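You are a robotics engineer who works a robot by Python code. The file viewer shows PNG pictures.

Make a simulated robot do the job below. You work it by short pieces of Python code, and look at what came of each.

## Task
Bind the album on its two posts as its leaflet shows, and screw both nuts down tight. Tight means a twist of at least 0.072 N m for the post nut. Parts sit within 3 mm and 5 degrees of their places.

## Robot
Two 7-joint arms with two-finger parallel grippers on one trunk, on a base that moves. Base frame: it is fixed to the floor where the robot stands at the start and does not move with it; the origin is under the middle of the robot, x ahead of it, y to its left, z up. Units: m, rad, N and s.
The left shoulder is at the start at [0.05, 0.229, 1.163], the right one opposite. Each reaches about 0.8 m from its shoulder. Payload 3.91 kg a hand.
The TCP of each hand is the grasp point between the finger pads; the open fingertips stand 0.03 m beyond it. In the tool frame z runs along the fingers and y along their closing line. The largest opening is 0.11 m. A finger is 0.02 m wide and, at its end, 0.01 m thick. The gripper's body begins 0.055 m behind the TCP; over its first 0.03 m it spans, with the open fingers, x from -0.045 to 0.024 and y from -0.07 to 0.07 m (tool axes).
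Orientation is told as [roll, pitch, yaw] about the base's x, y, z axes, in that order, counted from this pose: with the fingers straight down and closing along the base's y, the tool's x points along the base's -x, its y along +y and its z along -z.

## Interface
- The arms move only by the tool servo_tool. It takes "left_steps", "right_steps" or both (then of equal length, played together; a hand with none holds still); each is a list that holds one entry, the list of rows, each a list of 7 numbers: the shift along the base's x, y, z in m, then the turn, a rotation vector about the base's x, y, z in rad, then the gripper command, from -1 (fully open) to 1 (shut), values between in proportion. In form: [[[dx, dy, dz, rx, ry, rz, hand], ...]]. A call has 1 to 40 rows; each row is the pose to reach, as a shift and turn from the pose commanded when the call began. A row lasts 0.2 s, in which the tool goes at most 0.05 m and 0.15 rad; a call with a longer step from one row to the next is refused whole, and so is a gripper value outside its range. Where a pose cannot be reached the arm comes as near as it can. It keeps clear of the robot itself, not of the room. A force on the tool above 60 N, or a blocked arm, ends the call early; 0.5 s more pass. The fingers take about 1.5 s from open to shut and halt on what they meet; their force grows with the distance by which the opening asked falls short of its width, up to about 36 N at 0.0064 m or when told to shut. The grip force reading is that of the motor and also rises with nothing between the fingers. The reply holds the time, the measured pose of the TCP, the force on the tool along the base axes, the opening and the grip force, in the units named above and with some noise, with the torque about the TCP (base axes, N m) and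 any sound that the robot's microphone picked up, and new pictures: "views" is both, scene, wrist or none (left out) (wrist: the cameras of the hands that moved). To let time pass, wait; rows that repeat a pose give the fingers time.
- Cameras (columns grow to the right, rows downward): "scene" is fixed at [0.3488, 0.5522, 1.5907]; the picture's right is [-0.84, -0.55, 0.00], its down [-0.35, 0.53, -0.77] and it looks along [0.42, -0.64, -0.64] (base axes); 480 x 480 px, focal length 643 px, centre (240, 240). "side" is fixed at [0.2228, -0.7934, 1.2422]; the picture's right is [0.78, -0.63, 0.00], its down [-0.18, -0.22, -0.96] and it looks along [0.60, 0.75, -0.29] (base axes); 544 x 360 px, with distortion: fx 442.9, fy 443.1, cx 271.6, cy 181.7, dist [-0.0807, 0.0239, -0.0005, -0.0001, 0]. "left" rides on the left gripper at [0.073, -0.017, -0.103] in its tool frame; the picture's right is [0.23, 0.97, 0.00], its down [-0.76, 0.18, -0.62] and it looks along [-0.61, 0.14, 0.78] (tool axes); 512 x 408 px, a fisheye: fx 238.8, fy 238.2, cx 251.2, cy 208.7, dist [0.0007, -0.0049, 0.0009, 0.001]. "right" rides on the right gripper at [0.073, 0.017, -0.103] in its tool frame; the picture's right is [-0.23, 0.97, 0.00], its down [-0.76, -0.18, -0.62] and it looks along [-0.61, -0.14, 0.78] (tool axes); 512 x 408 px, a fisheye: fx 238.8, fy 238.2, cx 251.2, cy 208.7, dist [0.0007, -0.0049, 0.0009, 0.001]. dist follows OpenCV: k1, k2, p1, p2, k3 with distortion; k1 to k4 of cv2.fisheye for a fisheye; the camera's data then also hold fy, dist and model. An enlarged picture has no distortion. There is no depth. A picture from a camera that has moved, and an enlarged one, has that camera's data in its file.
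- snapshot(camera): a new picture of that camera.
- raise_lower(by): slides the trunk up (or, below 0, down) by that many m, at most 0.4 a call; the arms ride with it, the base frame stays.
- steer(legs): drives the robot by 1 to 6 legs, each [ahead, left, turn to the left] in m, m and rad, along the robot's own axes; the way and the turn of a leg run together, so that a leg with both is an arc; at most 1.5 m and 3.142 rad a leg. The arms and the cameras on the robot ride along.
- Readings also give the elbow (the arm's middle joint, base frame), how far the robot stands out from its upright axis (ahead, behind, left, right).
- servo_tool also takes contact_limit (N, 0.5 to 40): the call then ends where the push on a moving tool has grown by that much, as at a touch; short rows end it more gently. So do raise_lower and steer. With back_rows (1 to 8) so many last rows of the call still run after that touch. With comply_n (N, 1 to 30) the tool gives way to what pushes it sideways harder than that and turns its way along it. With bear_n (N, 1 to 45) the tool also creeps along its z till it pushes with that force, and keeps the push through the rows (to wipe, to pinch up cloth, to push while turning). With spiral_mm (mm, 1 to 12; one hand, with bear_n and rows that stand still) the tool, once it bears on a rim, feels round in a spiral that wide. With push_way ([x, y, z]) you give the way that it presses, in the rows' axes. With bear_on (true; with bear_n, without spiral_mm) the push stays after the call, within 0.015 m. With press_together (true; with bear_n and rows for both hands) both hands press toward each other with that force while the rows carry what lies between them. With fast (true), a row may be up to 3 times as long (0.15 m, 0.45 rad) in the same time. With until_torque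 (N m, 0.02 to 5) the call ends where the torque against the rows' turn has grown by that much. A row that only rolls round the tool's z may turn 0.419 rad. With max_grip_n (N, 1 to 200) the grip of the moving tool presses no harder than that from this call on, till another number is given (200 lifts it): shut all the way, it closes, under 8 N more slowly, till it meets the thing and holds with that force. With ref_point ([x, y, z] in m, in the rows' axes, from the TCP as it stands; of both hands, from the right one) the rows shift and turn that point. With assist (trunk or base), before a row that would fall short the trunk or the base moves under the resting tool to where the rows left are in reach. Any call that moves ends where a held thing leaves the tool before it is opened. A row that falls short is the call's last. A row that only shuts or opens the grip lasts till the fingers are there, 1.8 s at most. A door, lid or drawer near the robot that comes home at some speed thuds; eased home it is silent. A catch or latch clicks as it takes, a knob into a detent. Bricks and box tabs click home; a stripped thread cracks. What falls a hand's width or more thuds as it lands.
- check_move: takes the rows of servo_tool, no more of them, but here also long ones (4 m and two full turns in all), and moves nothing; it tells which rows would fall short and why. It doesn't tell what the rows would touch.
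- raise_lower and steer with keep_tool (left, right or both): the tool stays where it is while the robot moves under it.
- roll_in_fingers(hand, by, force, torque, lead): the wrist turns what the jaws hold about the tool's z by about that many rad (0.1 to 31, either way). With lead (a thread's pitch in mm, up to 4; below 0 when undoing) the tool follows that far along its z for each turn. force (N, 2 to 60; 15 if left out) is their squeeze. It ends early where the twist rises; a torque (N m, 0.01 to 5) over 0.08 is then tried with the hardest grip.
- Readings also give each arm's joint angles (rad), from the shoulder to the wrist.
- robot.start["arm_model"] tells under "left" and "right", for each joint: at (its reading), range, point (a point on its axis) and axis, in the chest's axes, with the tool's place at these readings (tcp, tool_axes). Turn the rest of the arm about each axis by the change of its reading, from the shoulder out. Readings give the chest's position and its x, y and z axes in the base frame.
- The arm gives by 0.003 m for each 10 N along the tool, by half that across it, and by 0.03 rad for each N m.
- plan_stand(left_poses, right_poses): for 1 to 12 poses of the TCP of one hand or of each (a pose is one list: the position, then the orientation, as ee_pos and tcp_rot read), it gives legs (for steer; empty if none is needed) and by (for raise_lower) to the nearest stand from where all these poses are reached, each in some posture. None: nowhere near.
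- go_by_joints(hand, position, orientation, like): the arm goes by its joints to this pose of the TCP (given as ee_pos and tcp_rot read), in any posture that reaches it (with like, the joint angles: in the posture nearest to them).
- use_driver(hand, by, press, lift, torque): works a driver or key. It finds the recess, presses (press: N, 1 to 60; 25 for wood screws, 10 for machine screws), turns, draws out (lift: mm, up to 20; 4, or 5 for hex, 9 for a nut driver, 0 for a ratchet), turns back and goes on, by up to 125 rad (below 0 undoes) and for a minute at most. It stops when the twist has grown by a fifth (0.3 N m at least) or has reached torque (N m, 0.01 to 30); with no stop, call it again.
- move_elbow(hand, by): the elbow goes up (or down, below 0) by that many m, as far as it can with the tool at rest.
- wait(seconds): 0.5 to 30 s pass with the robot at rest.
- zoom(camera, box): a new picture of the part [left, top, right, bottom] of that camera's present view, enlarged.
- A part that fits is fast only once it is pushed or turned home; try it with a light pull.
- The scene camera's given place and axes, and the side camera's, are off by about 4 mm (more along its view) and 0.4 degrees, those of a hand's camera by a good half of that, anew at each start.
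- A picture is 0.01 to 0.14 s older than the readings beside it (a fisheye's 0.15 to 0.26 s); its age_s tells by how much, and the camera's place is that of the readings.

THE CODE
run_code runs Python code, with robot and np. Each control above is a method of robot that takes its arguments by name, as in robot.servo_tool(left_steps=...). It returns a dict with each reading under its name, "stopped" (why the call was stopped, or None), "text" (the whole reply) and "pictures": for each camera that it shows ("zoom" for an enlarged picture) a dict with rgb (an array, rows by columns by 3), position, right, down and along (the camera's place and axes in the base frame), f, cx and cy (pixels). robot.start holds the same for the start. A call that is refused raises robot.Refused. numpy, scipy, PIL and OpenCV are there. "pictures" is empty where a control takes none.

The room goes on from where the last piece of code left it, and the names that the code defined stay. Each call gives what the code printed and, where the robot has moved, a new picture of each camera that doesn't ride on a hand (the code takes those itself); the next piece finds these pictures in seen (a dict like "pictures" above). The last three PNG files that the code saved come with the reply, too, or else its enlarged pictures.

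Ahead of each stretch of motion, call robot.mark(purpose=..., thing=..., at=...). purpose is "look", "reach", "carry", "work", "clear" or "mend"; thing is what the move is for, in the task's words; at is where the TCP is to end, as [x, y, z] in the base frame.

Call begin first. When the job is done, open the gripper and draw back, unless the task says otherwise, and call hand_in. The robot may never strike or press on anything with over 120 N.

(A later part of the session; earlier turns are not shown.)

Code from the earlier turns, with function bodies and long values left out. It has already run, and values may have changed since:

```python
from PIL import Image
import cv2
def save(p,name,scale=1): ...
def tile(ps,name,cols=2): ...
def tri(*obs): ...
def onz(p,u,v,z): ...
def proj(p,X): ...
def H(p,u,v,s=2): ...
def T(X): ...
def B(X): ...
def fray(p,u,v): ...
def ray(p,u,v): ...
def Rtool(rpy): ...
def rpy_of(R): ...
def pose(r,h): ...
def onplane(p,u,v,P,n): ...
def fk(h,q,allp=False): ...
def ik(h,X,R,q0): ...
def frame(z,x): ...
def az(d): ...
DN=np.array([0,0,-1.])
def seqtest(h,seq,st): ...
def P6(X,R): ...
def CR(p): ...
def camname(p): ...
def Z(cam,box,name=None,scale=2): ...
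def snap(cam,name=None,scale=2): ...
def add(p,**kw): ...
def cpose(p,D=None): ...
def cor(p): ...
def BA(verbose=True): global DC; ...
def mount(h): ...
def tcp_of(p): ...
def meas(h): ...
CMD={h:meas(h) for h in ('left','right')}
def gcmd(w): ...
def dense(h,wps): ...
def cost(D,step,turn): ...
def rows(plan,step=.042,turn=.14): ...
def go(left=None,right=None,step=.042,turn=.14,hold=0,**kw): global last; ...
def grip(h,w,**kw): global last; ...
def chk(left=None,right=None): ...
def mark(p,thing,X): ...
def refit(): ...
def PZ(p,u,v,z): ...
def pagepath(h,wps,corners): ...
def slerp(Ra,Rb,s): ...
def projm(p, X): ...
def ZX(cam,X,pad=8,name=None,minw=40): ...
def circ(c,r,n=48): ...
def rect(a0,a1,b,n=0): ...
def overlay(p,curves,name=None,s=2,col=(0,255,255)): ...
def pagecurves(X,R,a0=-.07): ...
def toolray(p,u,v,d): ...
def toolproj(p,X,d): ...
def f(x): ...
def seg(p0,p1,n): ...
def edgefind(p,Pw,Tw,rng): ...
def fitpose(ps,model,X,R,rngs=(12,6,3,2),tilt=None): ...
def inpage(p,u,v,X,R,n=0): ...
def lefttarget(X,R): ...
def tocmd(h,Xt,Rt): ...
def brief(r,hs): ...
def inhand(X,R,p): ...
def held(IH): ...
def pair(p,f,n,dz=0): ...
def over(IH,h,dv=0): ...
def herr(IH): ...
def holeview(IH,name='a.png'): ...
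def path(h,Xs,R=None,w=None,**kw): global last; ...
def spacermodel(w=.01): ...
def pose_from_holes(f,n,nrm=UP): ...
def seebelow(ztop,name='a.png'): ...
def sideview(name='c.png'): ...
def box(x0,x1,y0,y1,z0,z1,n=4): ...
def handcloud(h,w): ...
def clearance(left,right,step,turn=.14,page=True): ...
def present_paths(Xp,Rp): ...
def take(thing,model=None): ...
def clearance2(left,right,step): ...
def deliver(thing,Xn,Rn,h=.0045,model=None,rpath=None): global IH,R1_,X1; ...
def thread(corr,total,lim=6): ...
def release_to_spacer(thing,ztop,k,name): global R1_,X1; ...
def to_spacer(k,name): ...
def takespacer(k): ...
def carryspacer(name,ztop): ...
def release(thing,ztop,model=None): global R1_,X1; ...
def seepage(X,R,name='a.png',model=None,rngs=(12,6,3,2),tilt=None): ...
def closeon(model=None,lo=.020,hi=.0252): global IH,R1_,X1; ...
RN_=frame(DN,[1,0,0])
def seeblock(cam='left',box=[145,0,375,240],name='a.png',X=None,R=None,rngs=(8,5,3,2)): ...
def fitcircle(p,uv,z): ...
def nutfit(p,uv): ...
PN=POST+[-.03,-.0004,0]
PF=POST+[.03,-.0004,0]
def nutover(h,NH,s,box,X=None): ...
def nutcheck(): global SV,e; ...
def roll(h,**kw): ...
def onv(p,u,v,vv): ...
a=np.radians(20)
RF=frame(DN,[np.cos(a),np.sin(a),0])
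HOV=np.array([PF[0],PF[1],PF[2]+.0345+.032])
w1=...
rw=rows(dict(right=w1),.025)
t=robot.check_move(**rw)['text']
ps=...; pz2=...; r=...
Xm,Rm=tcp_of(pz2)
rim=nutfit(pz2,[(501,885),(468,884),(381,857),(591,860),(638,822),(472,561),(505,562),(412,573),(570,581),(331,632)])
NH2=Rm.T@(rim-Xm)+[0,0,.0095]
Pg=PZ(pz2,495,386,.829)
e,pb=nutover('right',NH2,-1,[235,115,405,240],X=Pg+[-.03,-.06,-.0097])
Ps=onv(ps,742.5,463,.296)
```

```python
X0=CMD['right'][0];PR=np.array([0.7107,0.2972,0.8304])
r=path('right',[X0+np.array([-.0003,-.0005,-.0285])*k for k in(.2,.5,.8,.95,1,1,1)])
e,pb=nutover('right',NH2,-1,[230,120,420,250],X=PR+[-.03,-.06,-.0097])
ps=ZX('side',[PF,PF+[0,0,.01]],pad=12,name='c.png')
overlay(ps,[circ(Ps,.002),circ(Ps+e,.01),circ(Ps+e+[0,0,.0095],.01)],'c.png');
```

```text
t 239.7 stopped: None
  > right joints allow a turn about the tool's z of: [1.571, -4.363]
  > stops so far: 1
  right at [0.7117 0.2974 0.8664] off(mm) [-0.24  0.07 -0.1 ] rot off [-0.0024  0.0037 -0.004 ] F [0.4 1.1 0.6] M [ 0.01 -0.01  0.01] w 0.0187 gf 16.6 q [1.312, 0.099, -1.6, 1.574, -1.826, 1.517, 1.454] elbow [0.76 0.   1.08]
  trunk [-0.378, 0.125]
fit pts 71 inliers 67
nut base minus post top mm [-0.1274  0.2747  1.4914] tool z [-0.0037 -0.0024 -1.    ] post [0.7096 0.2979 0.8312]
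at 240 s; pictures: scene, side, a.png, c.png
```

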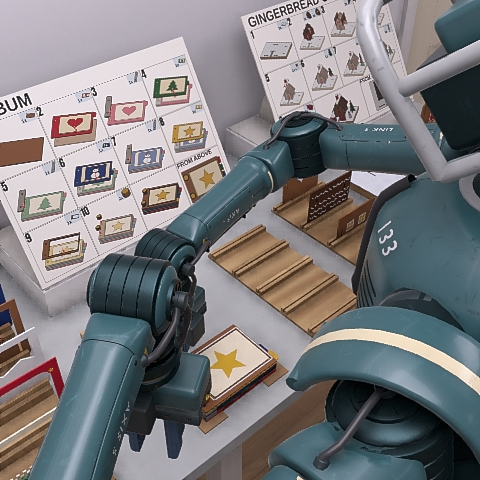

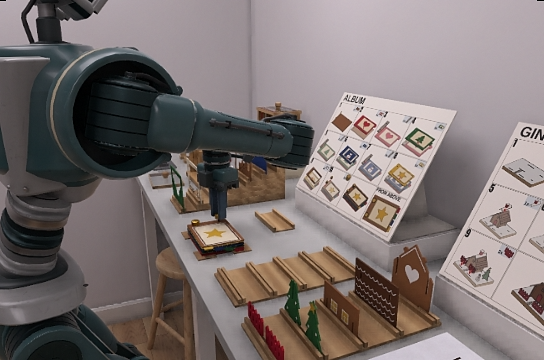

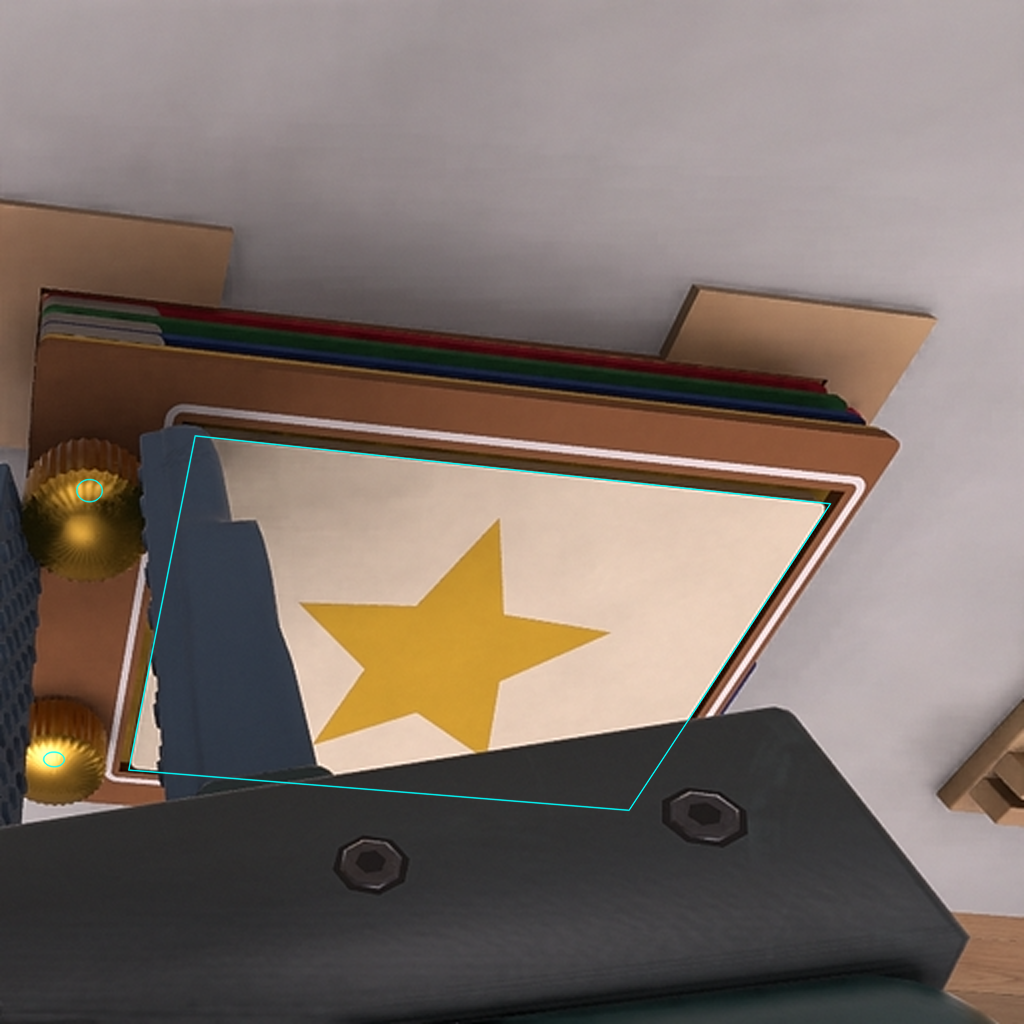

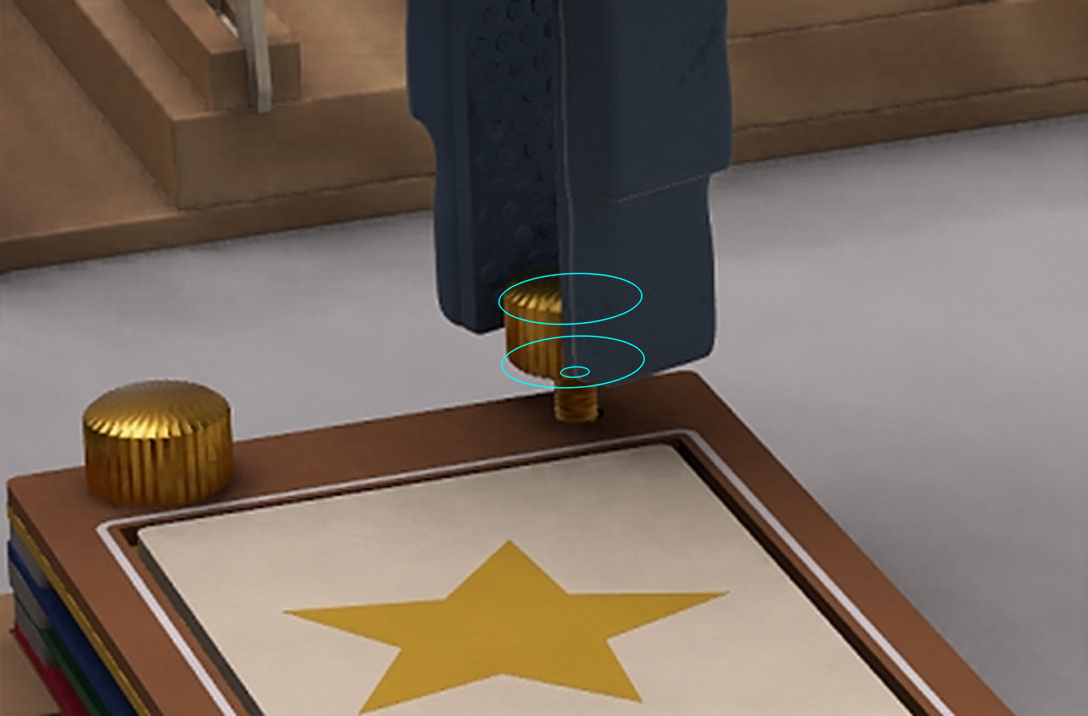

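```python
X0=CMD['right'][0]
r=path('right',[X0+np.array([-.0003,-.0002,-.0015-.0007*k]) for k in range(10)],contact_limit=3)
print(r['text'])
e,pb=nutover('right',NH2,-1,[230,120,420,250],X=np.array([0.7096,0.2979,0.8312])+[-.03,-.06,-.0097])
ps=ZX('side',[PF,PF+[0,0,.01]],pad=12,name='c.png')
overlay(ps,[circ(Ps-[0,0,.0025],.01),circ(Ps+[0,0,.007],.01)],'c.png');
```

```text
t 242.0 stopped: stopped in row 9 (right hand): the force on the tool changed by as much as was asked; the commanded pose now lies on the row's line, as far along as the tool got
  > right joints allow a turn about the tool's z of: [1.571, -4.363]
  > stops so far: 1
  > stopped in row 9 (right hand): the force on the tool changed by as much as was asked; the commanded pose now lies on the row's line, as far along as the tool got
  right at [0.7112 0.2972 0.862 ] off(mm) [-0.35  0.06  3.32] rot off [-0.0035 -0.0015 -0.0006] F [ 0.3 -0.  -0.1] M [ 0.03  0.02 -0.01] w 0.0187 gf 17.3 q [1.307, 0.096, -1.611, 1.571, -1.834, 1.513, 1.456] elbow [ 0.76 -0.    1.08]
  trunk [-0.378, 0.125]
time: 242.0
left_ee_pos: [0.6305, 0.2898, 1.0313]
left_tcp_rot: [0.001, -0.006, 1.938]
left_ft_force: [-0.4, -0.5, 0.4]
left_wrist_torque: [-0.02, -0.01, -0.01]
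left_grip_width: 0.0286
left_grip_force: 0.0
left_joint angles: [1.356, 1.267, -1.045, 2.503, -1.349, 1.819, -0.009]
left_elbow: [0.5062, 0.5517, 1.1445]
right_ee_pos: [0.7646, 0.1012, 0.8625]
right_tcp_rot: [0.005, 0.0, -3.059]
right_ft_force: [0.3, -0.1, -0.1]
right_wrist_torque: [0.03, 0.01, -0.01]
right_grip_width: 0.0187
right_grip_force: 17.3
right_joint angles: [1.307, 0.096, -1.611, 1.571, -1.834, 1.513, 1.456]
right_elbow: [0.7351, -0.1978, 1.0792]
right joints allow a turn about the tool's z of: [1.571, -4.363]
trunk travel left (down, up): [-0.378, 0.125]
robot x, y, heading: [0.378, 0.0252, 0.055]
stands out: [0.495, 0.295, 0.582, 0.295]
chest position: [0.3741, 0.0251, 1.1575]
chest axes: [[0.9987, 0.0516, 0.0], [-0.0516, 0.9987, 0.0], [0.0, 0.0, 1.0]]
stops so far: 1
stopped in row 9 (right hand): the force on the tool changed by as much as was asked; the commanded pose now lies on the row's line, as far along as the tool got
fit pts 70 inliers 64
nut base minus post top mm [-0.5288  0.3011 -2.4902] tool z [ 0.0015 -0.0035 -1.    ] post [0.7098 0.2977 0.8308]
at 242 s; pictures: scene, side, a.png, c.png
```

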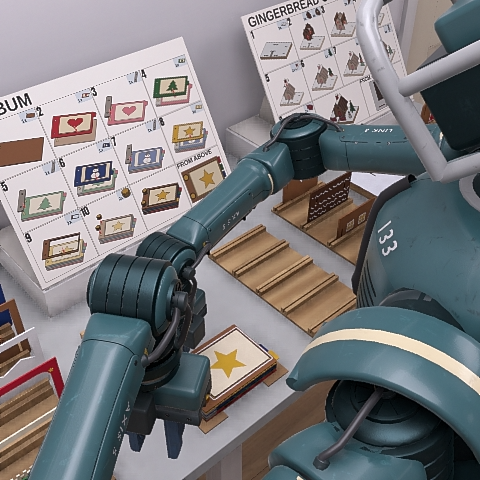

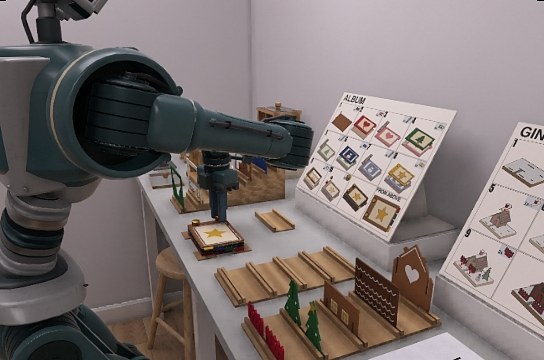

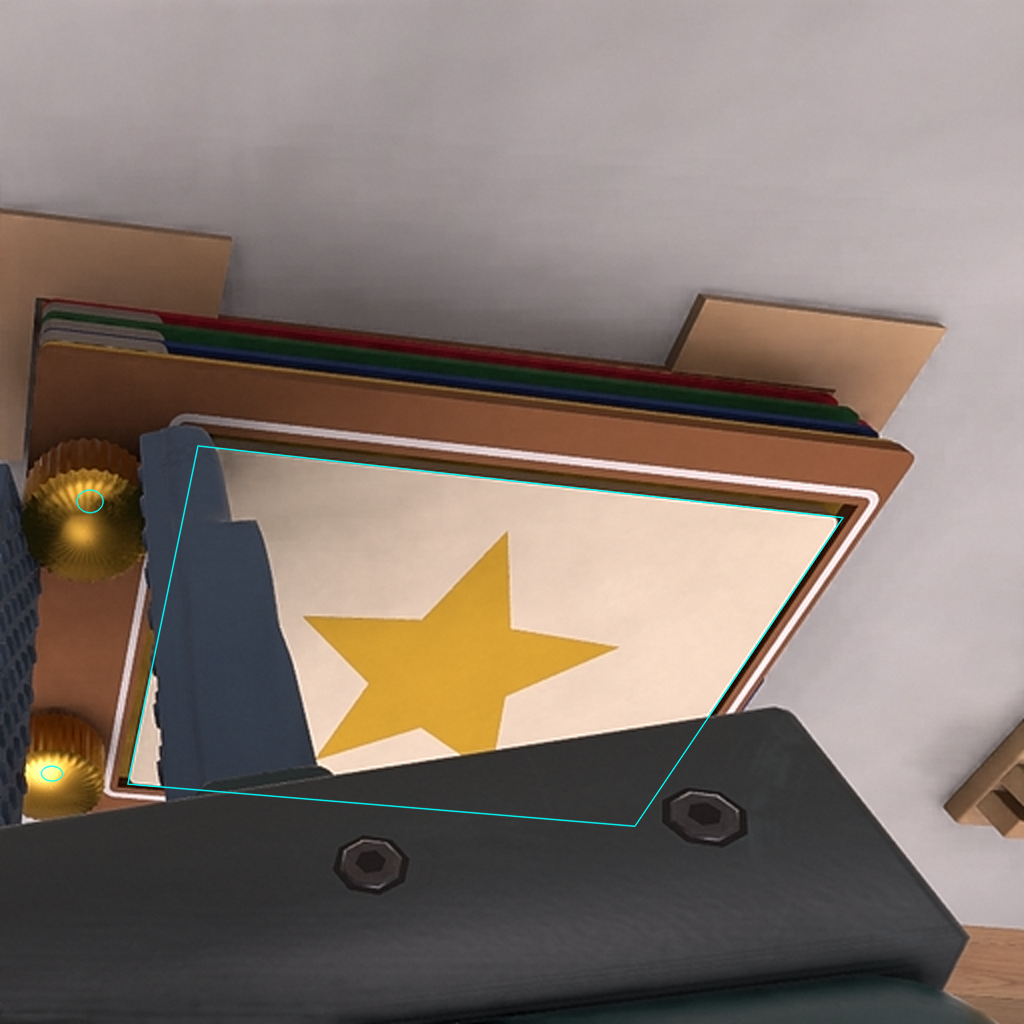

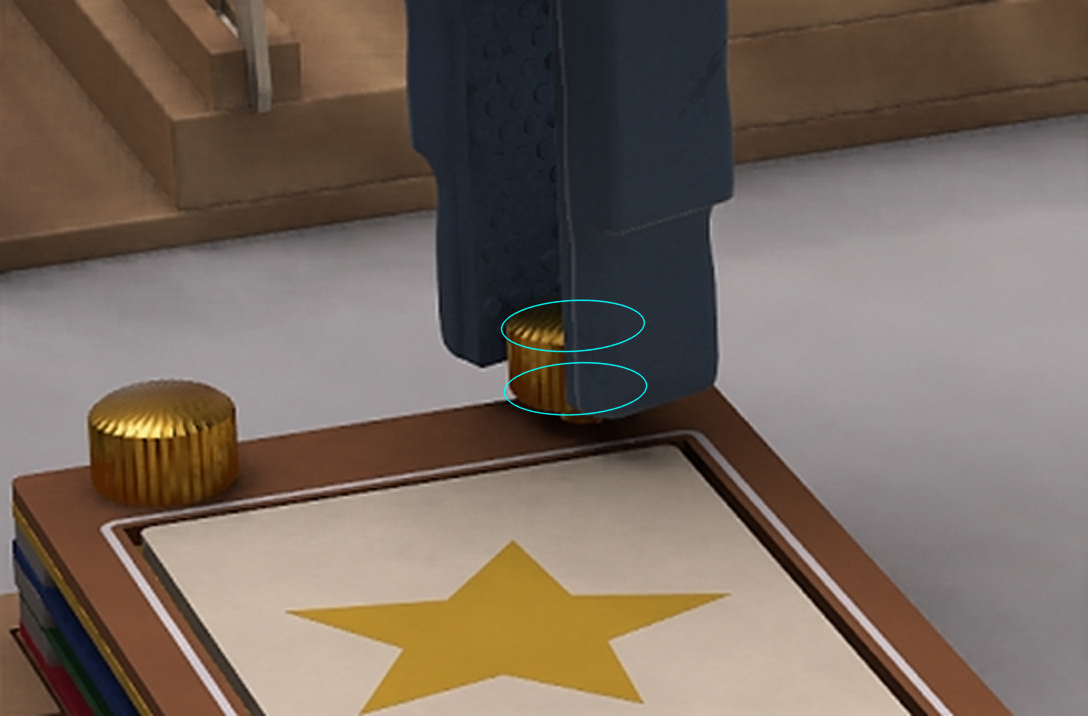

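```python
mark('work','second post nut',CMD['right'][0]-[0,0,.0045])
r=roll('right',by=6.3,force=15,torque=.12,lead=1.25)
print(T(r['right_elbow']))
ps=ZX('side',[PF,PF+[0,0,.01]],pad=12,name='c.png')
overlay(ps,[circ(Ps-[0,0,.0025],.01),circ(Ps+[0,0,.007],.01)],'c.png')
Xm,Rm=meas('right')
pz2=ZX('right',[Xm+Rm@[0,.02,.03],Xm+Rm@[0,-.02,.03]],pad=22,name='b.png')
```

```text
time: 258.1
right_ee_pos: [0.7647, 0.1023, 0.861]
right_tcp_rot: [0.001, -0.009, -3.072]
right_ft_force: [0.2, 0.6, 0.2]
right_mean force: [-0.22, -0.02, 0.01]
right_wrist_torque: [0.01, 0.02, 0.0]
right_grip_width: 0.0298
right_grip_force: 0.0
right_joint angles: [1.304, 0.098, -1.607, 1.566, -1.831, 1.511, 1.463]
right_elbow: [0.7344, -0.1959, 1.0759]
trunk travel left (down, up): [-0.378, 0.125]
stops so far: 1
fingers rolled: 6.301
strokes: 3
(array([0.7125, 0.2961, 0.8618]), array([[ 0.9455,  0.3257, -0.0055],
       [ 0.3257, -0.9455, -0.0044],
       [-0.0066,  0.0024, -1.    ]]))
[0.7601 0.0009 1.0759]
at 258 s; pictures: scene, side, c.png, b.png
```

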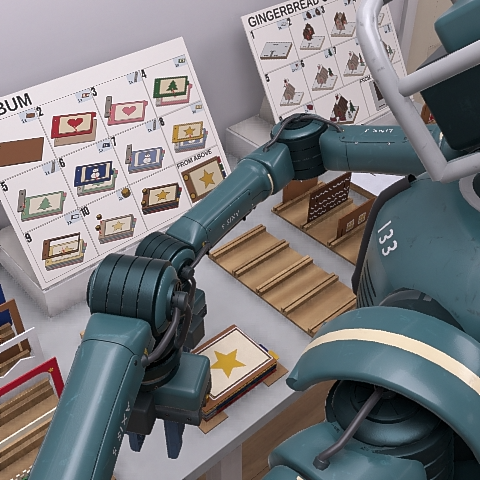

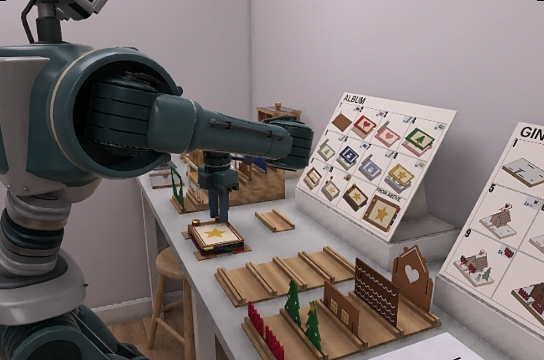

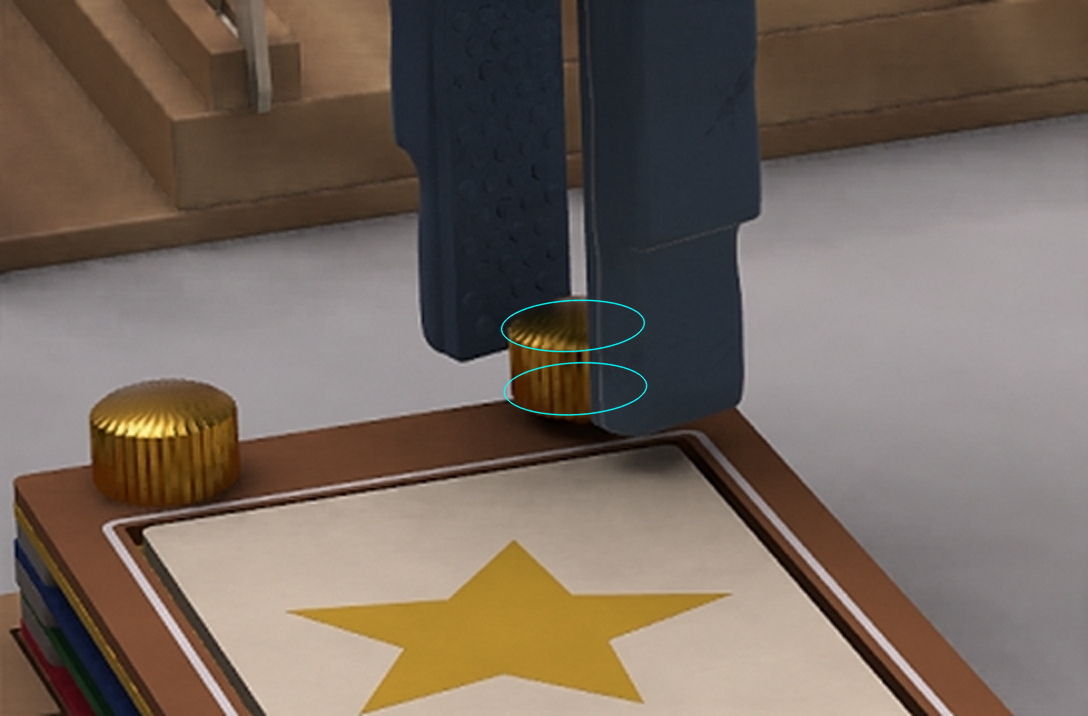

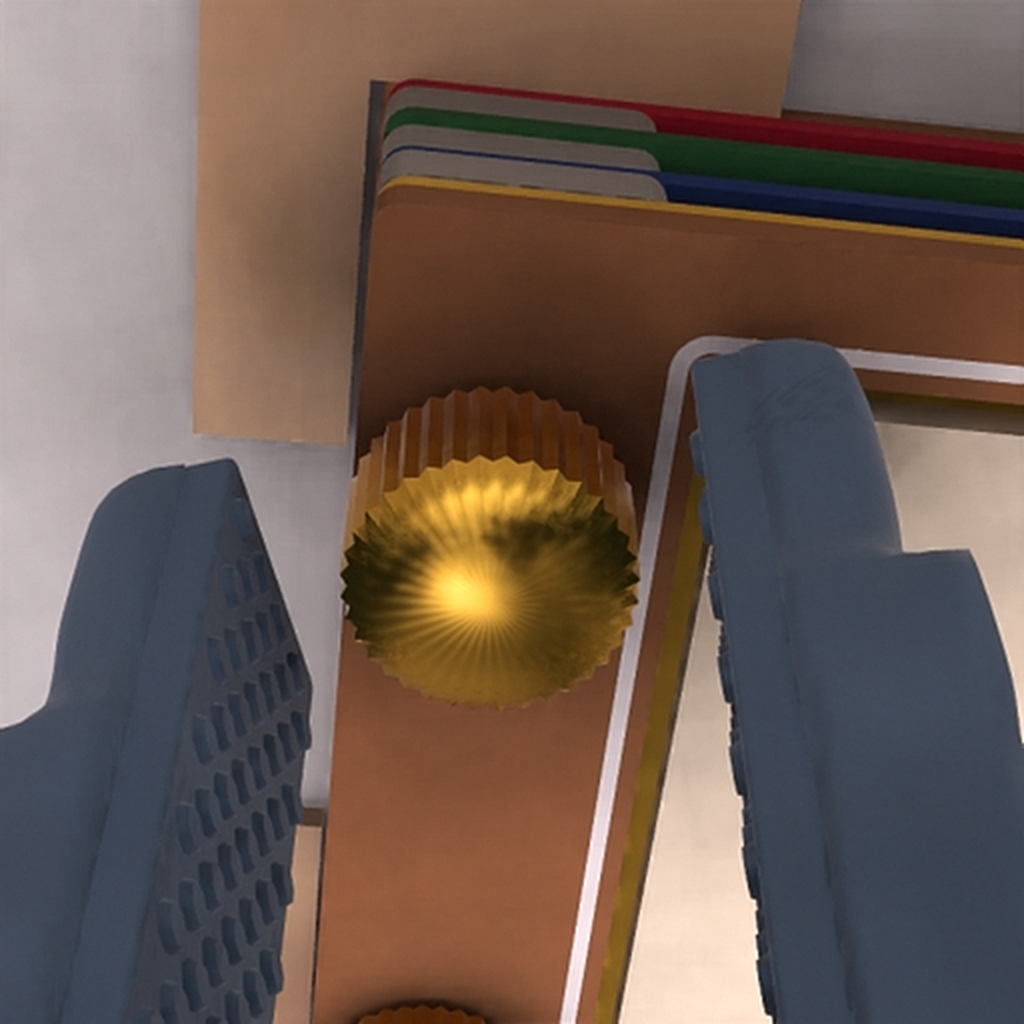

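```python
r=roll('right',by=25,force=15,torque=.12,lead=1.2)
print(T(r['right_elbow']))
ps=ZX('side',[PF,PF+[0,0,.01]],pad=12,name='c.png')
overlay(ps,[circ(Ps-[0,0,.007],.01),circ(Ps+[0,0,.0025],.01)],'c.png')
Xm,Rm=meas('right')
pz2=ZX('right',[Xm+Rm@[0,.02,.03],Xm+Rm@[0,-.02,.03]],pad=22,name='b.png')
```

```text
time: 308.6
right_ee_pos: [0.7645, 0.1014, 0.8579]
right_tcp_rot: [-0.001, -0.003, -3.106]
right_ft_force: [-0.2, 0.1, -0.5]
right_mean force: [-0.02, -0.2, 0.25]
right_wrist_torque: [0.02, -0.03, 0.02]
right_grip_width: 0.0306
right_grip_force: 0.0
right_joint angles: [1.297, 0.098, -1.611, 1.564, -1.84, 1.504, 1.496]
right_elbow: [0.7365, -0.1988, 1.0747]
trunk travel left (down, up): [-0.378, 0.125]
stops so far: 1
fingers rolled: 19.897
strokes: 8
stopped: the twist at the wrist rose to the torque asked for
(array([0.7126, 0.2964, 0.8577]), array([[ 0.9556,  0.2946, -0.0036],
       [ 0.2946, -0.9556, -0.0012],
       [-0.0038,  0.0001, -1.    ]]))
[ 0.7629 -0.0014  1.0747]
at 309 s; pictures: scene, side, c.png, b.png
```

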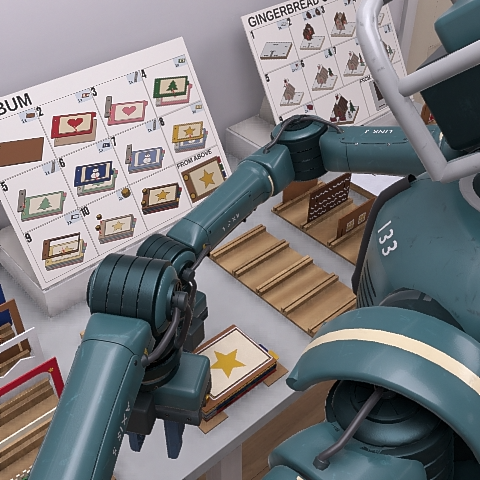

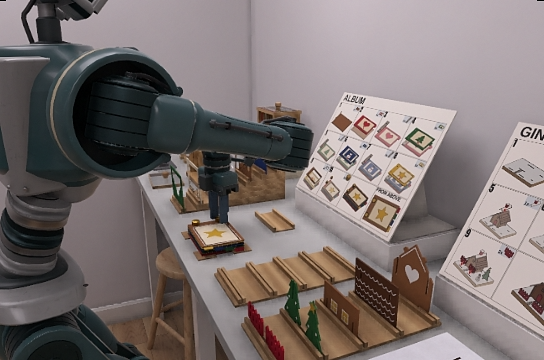

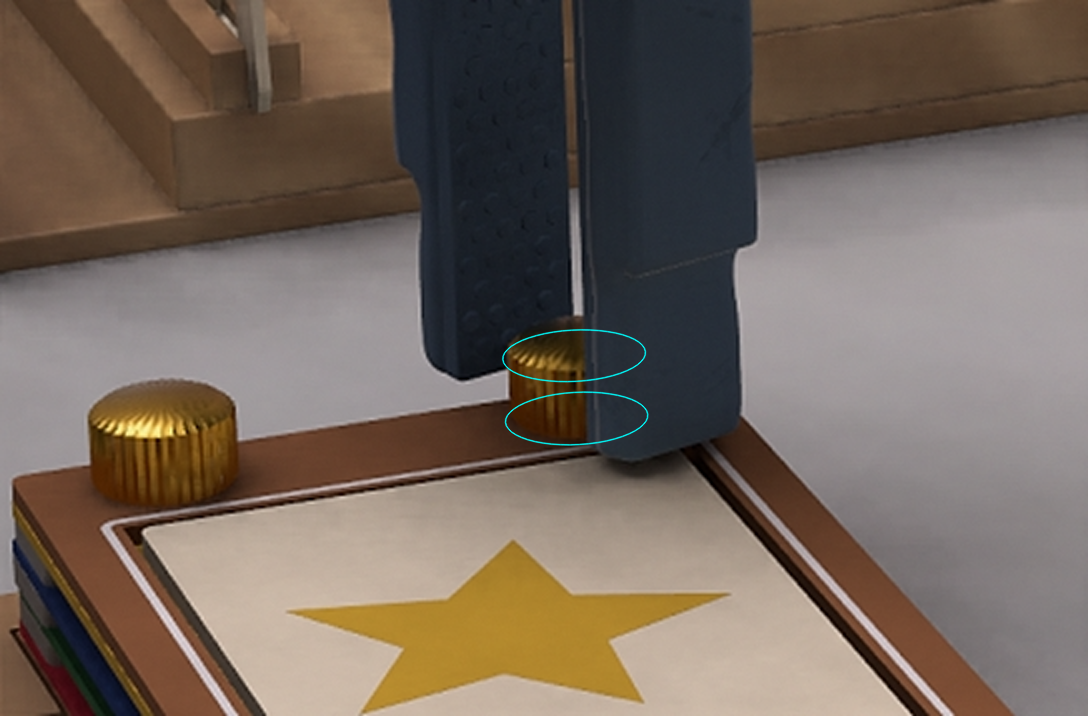

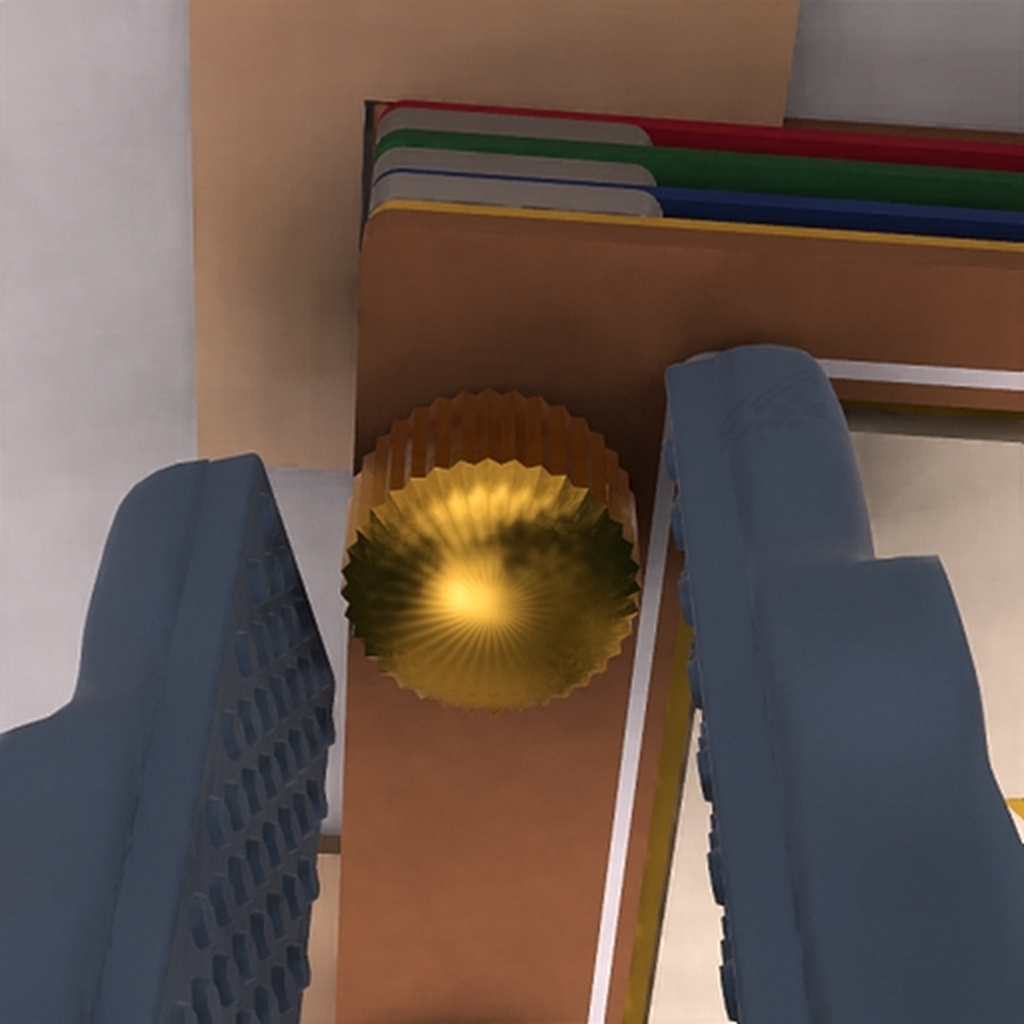

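```python
X0,R0=CMD['right']
w=[(X0+[0,0,.03],None),(X0+[-.008,-.012,.08],None),(np.array([.62,.10,1.03]),None)]
t=robot.check_move(**rows(dict(right=w),.04))['text'];print(t)
if 'every row' in t:
    mark('clear','second post nut',w[-1][0])
    r=go(right=w,step=.04)
    box=[[.63,.32,.797],[.735,.32,.835],[.63,.155,.797],[.735,.155,.82]]
    pa=ZX('right',box,pad=10,name='a.png');pb=ZX('side',box,pad=6,name='b.png');pc=ZX('scene',box,pad=8,name='c.png')
```

```text
every row is in reach
t 310.8 stopped: None
  > right joints allow a turn about the tool's z of: [1.222, -4.887]
  > stops so far: 1
  right at [0.6197 0.0999 1.0308] off(mm) [-0.35 -0.13  0.76] rot off [ 0.0046 -0.0026 -0.0004] F [0.6 0.2 0. ] M [-0.01  0.04  0.01] w 0.0306 gf 0.1 q [1.592, 0.604, -1.304, 2.459, -1.342, 1.73, 1.892] elbow [ 0.78 -0.15  1.17]
  trunk [-0.378, 0.125]
at 311 s; pictures: scene, side, a.png, b.png, c.png
```

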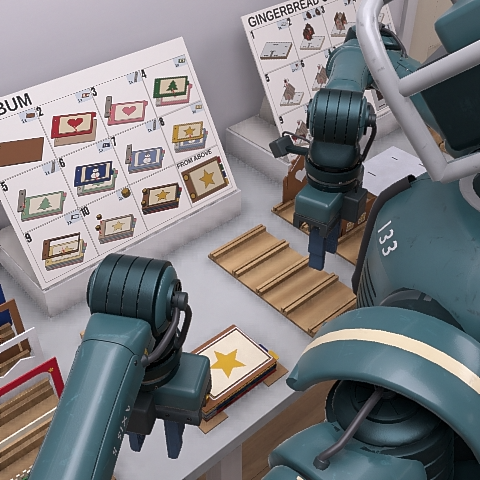

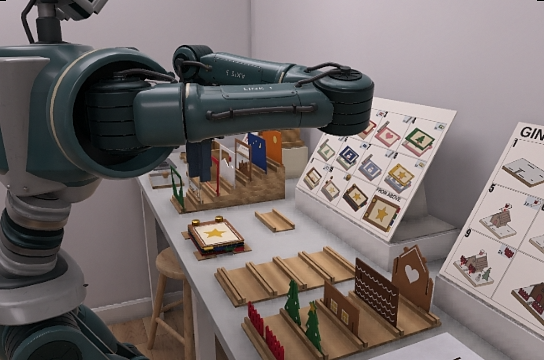

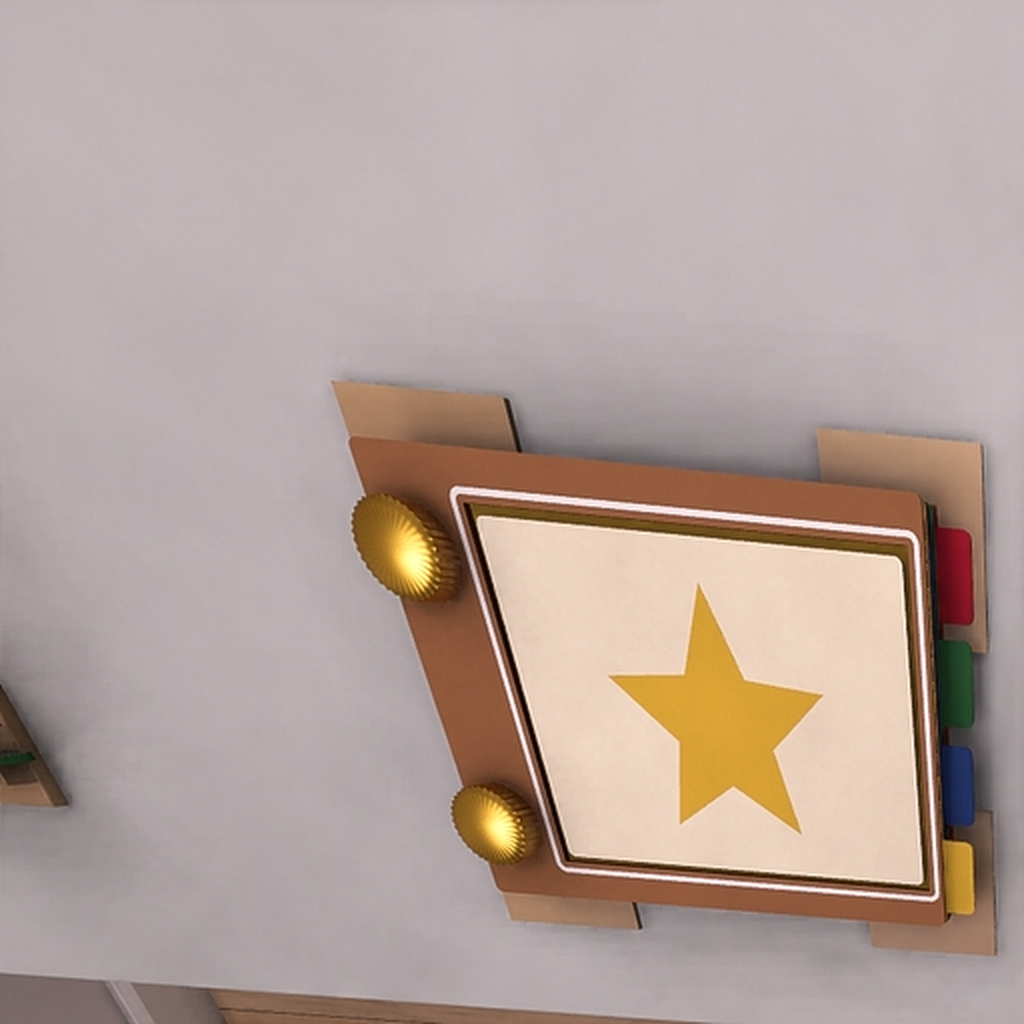

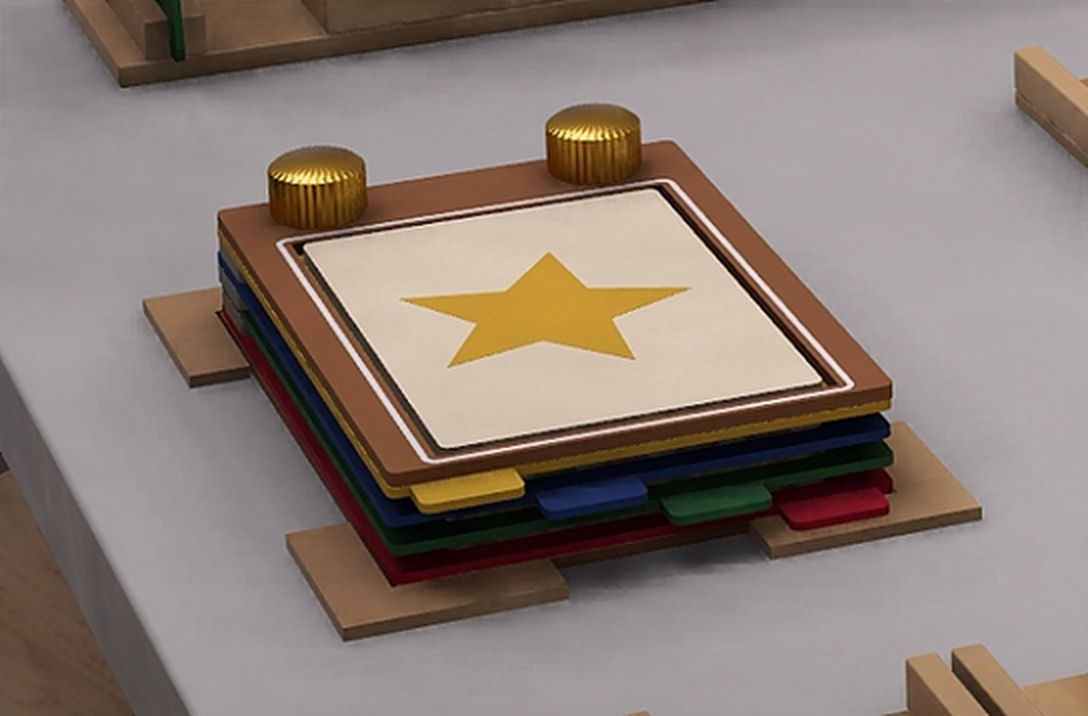

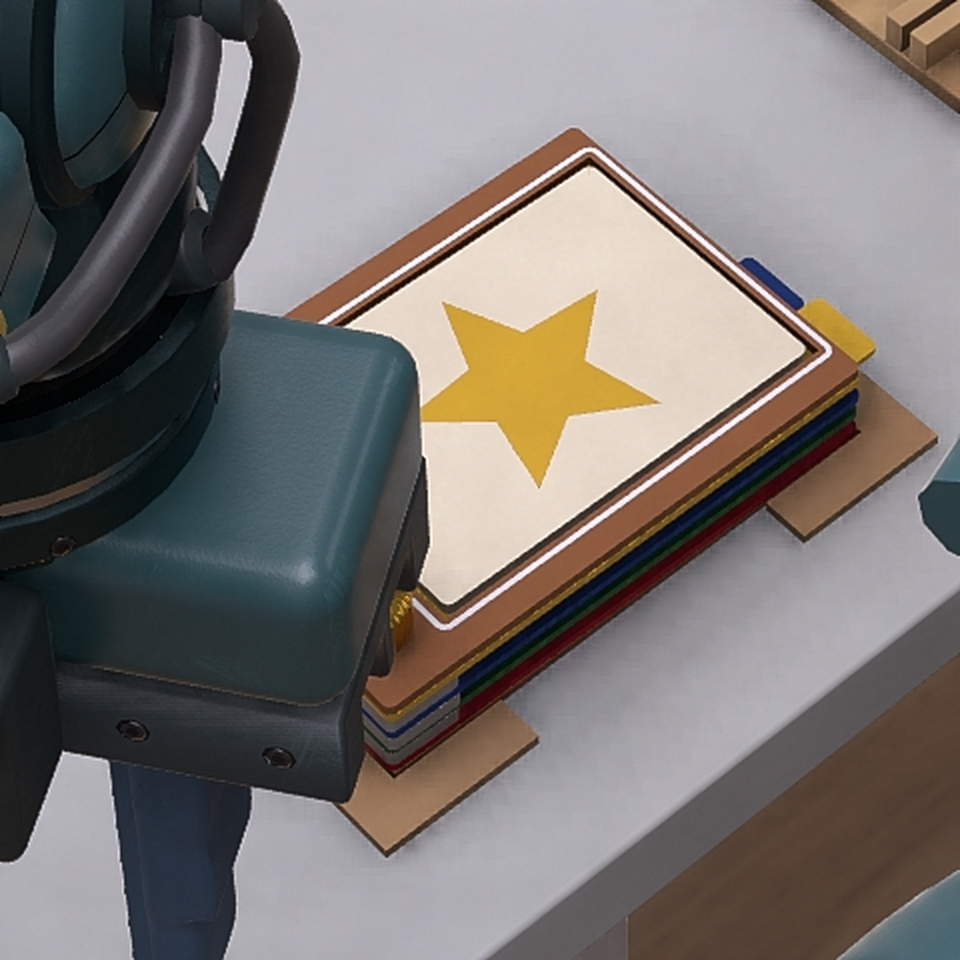

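```python
ps=ZX('side',[PN,PF],pad=10)
Pn=Ps+[.0008,0,0]
overlay(ps,[circ(Pn+[du,0,dz],.01) for du in(0,-.06) for dz in(-.0066,.0032)],'a.png')
Z('scene',[0,30,250,300],'b.png')
sp=robot.start['pictures']
rowsI=[]
for c in('scene','side'):
    a=np.asarray(sp[c]['rgb']).astype(np.uint8);b=np.asarray(snap(c)['rgb']).astype(np.uint8)
    im=np.hstack([a,b,cv2.absdiff(a,b)]);rowsI.append(np.pad(im,((0,0),(0,1632-im.shape[1]),(0,0))))
Image.fromarray(np.vstack(rowsI)).save('c.png')
```

```text
at 311 s; pictures: a.png, b.png, c.png
```

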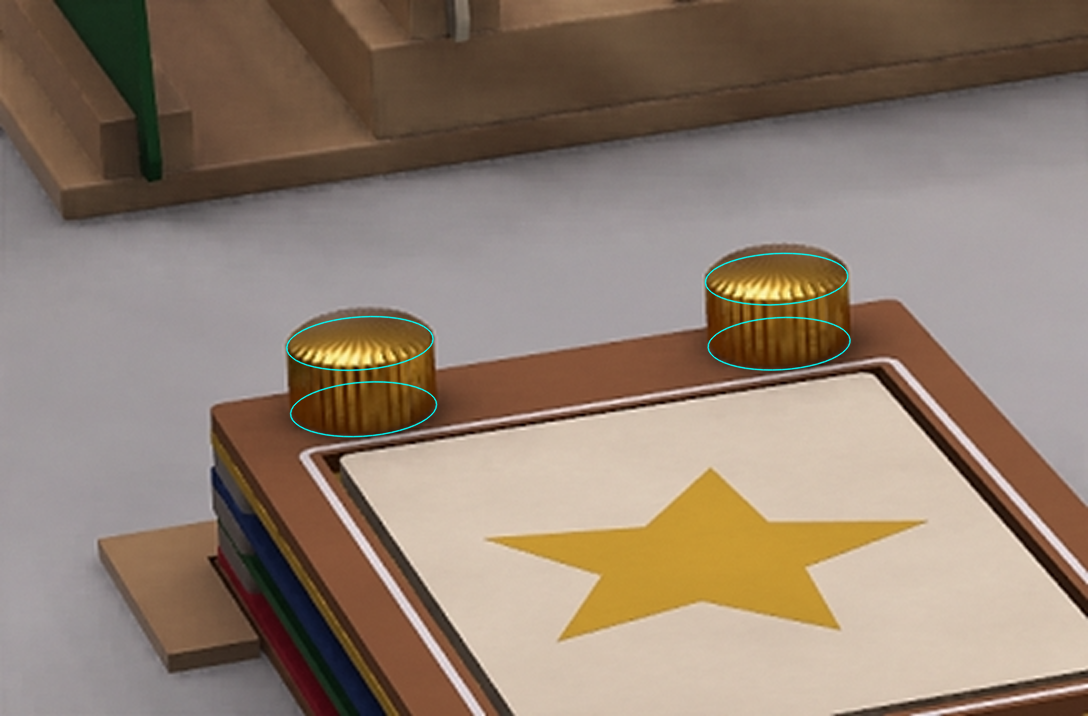

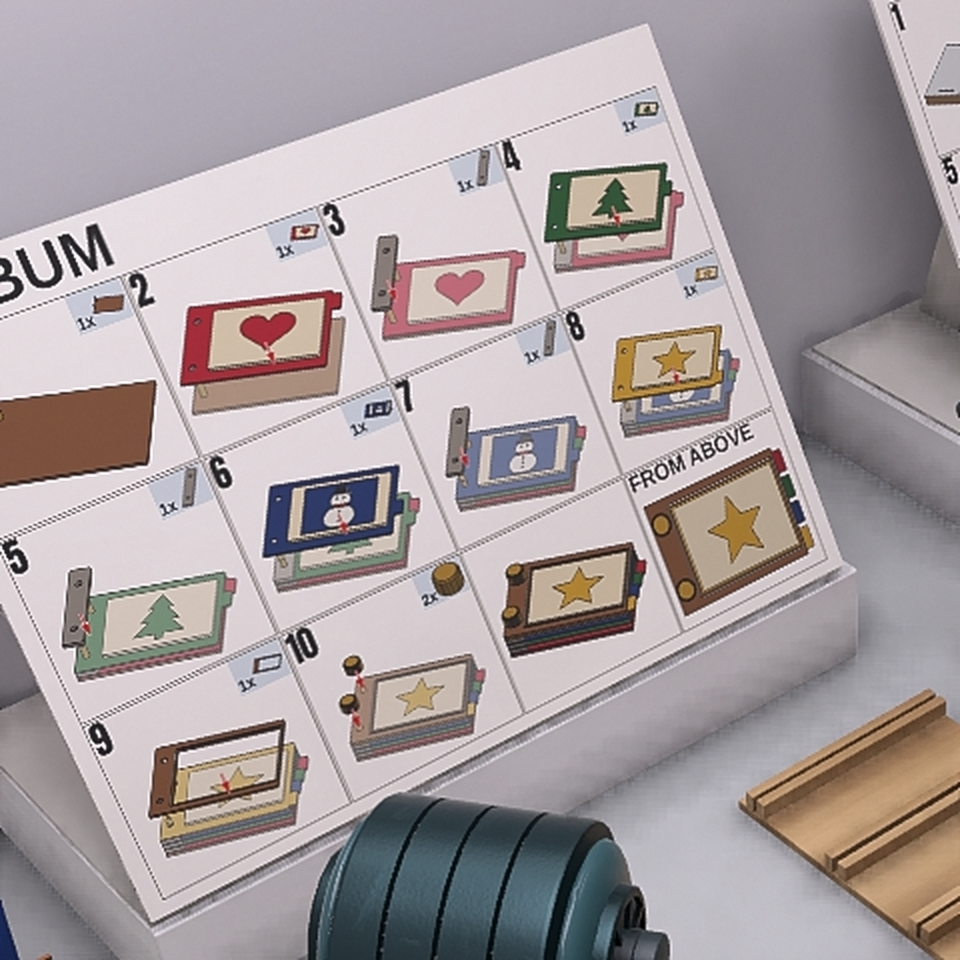

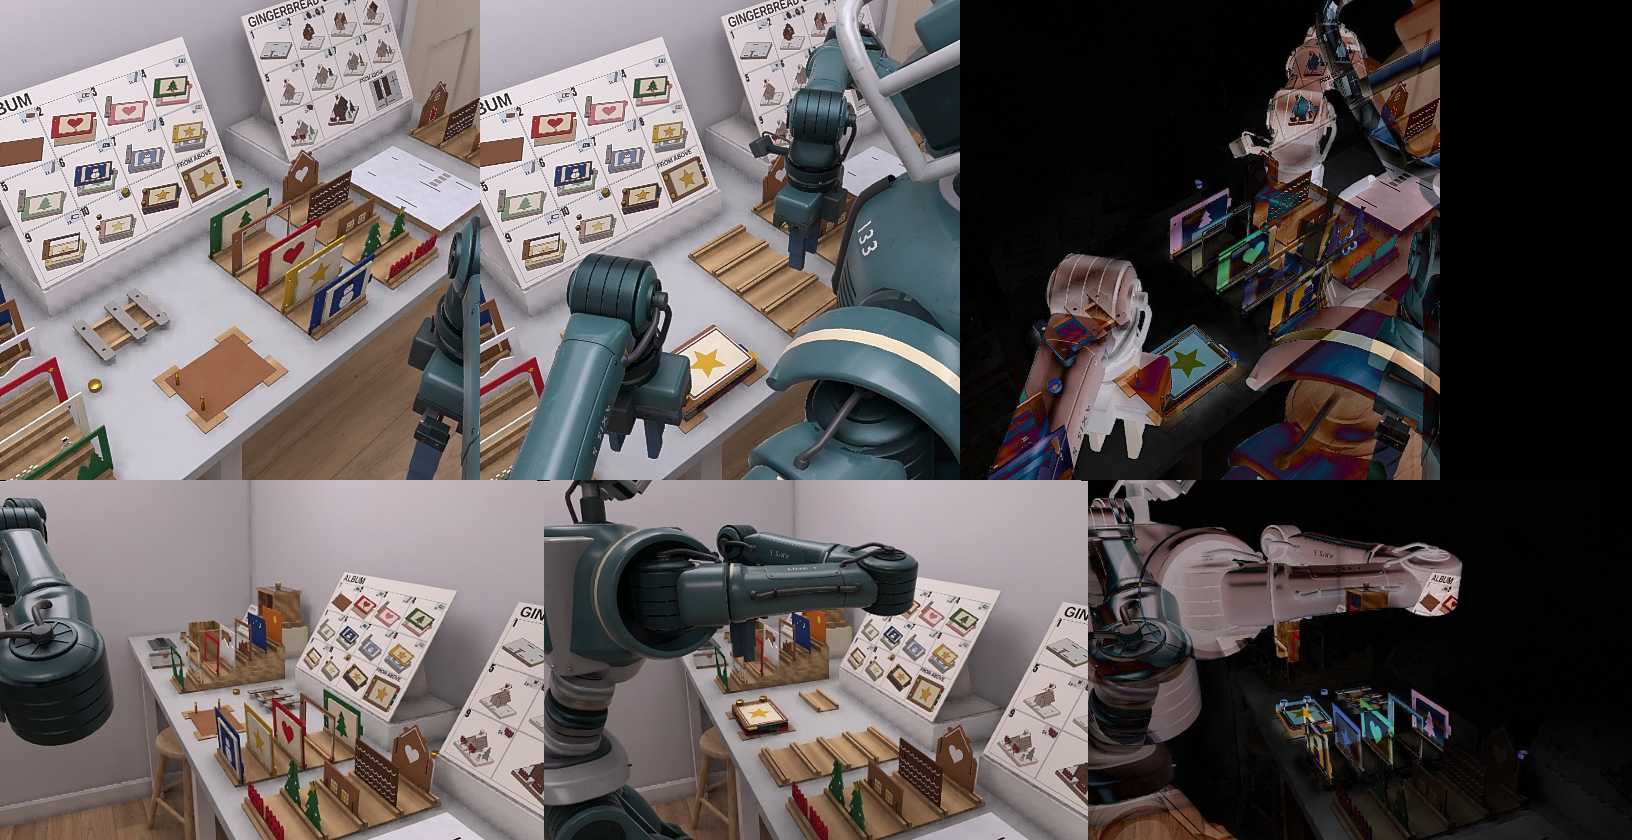

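Request:
hand_in()

```text
Handed in.
```

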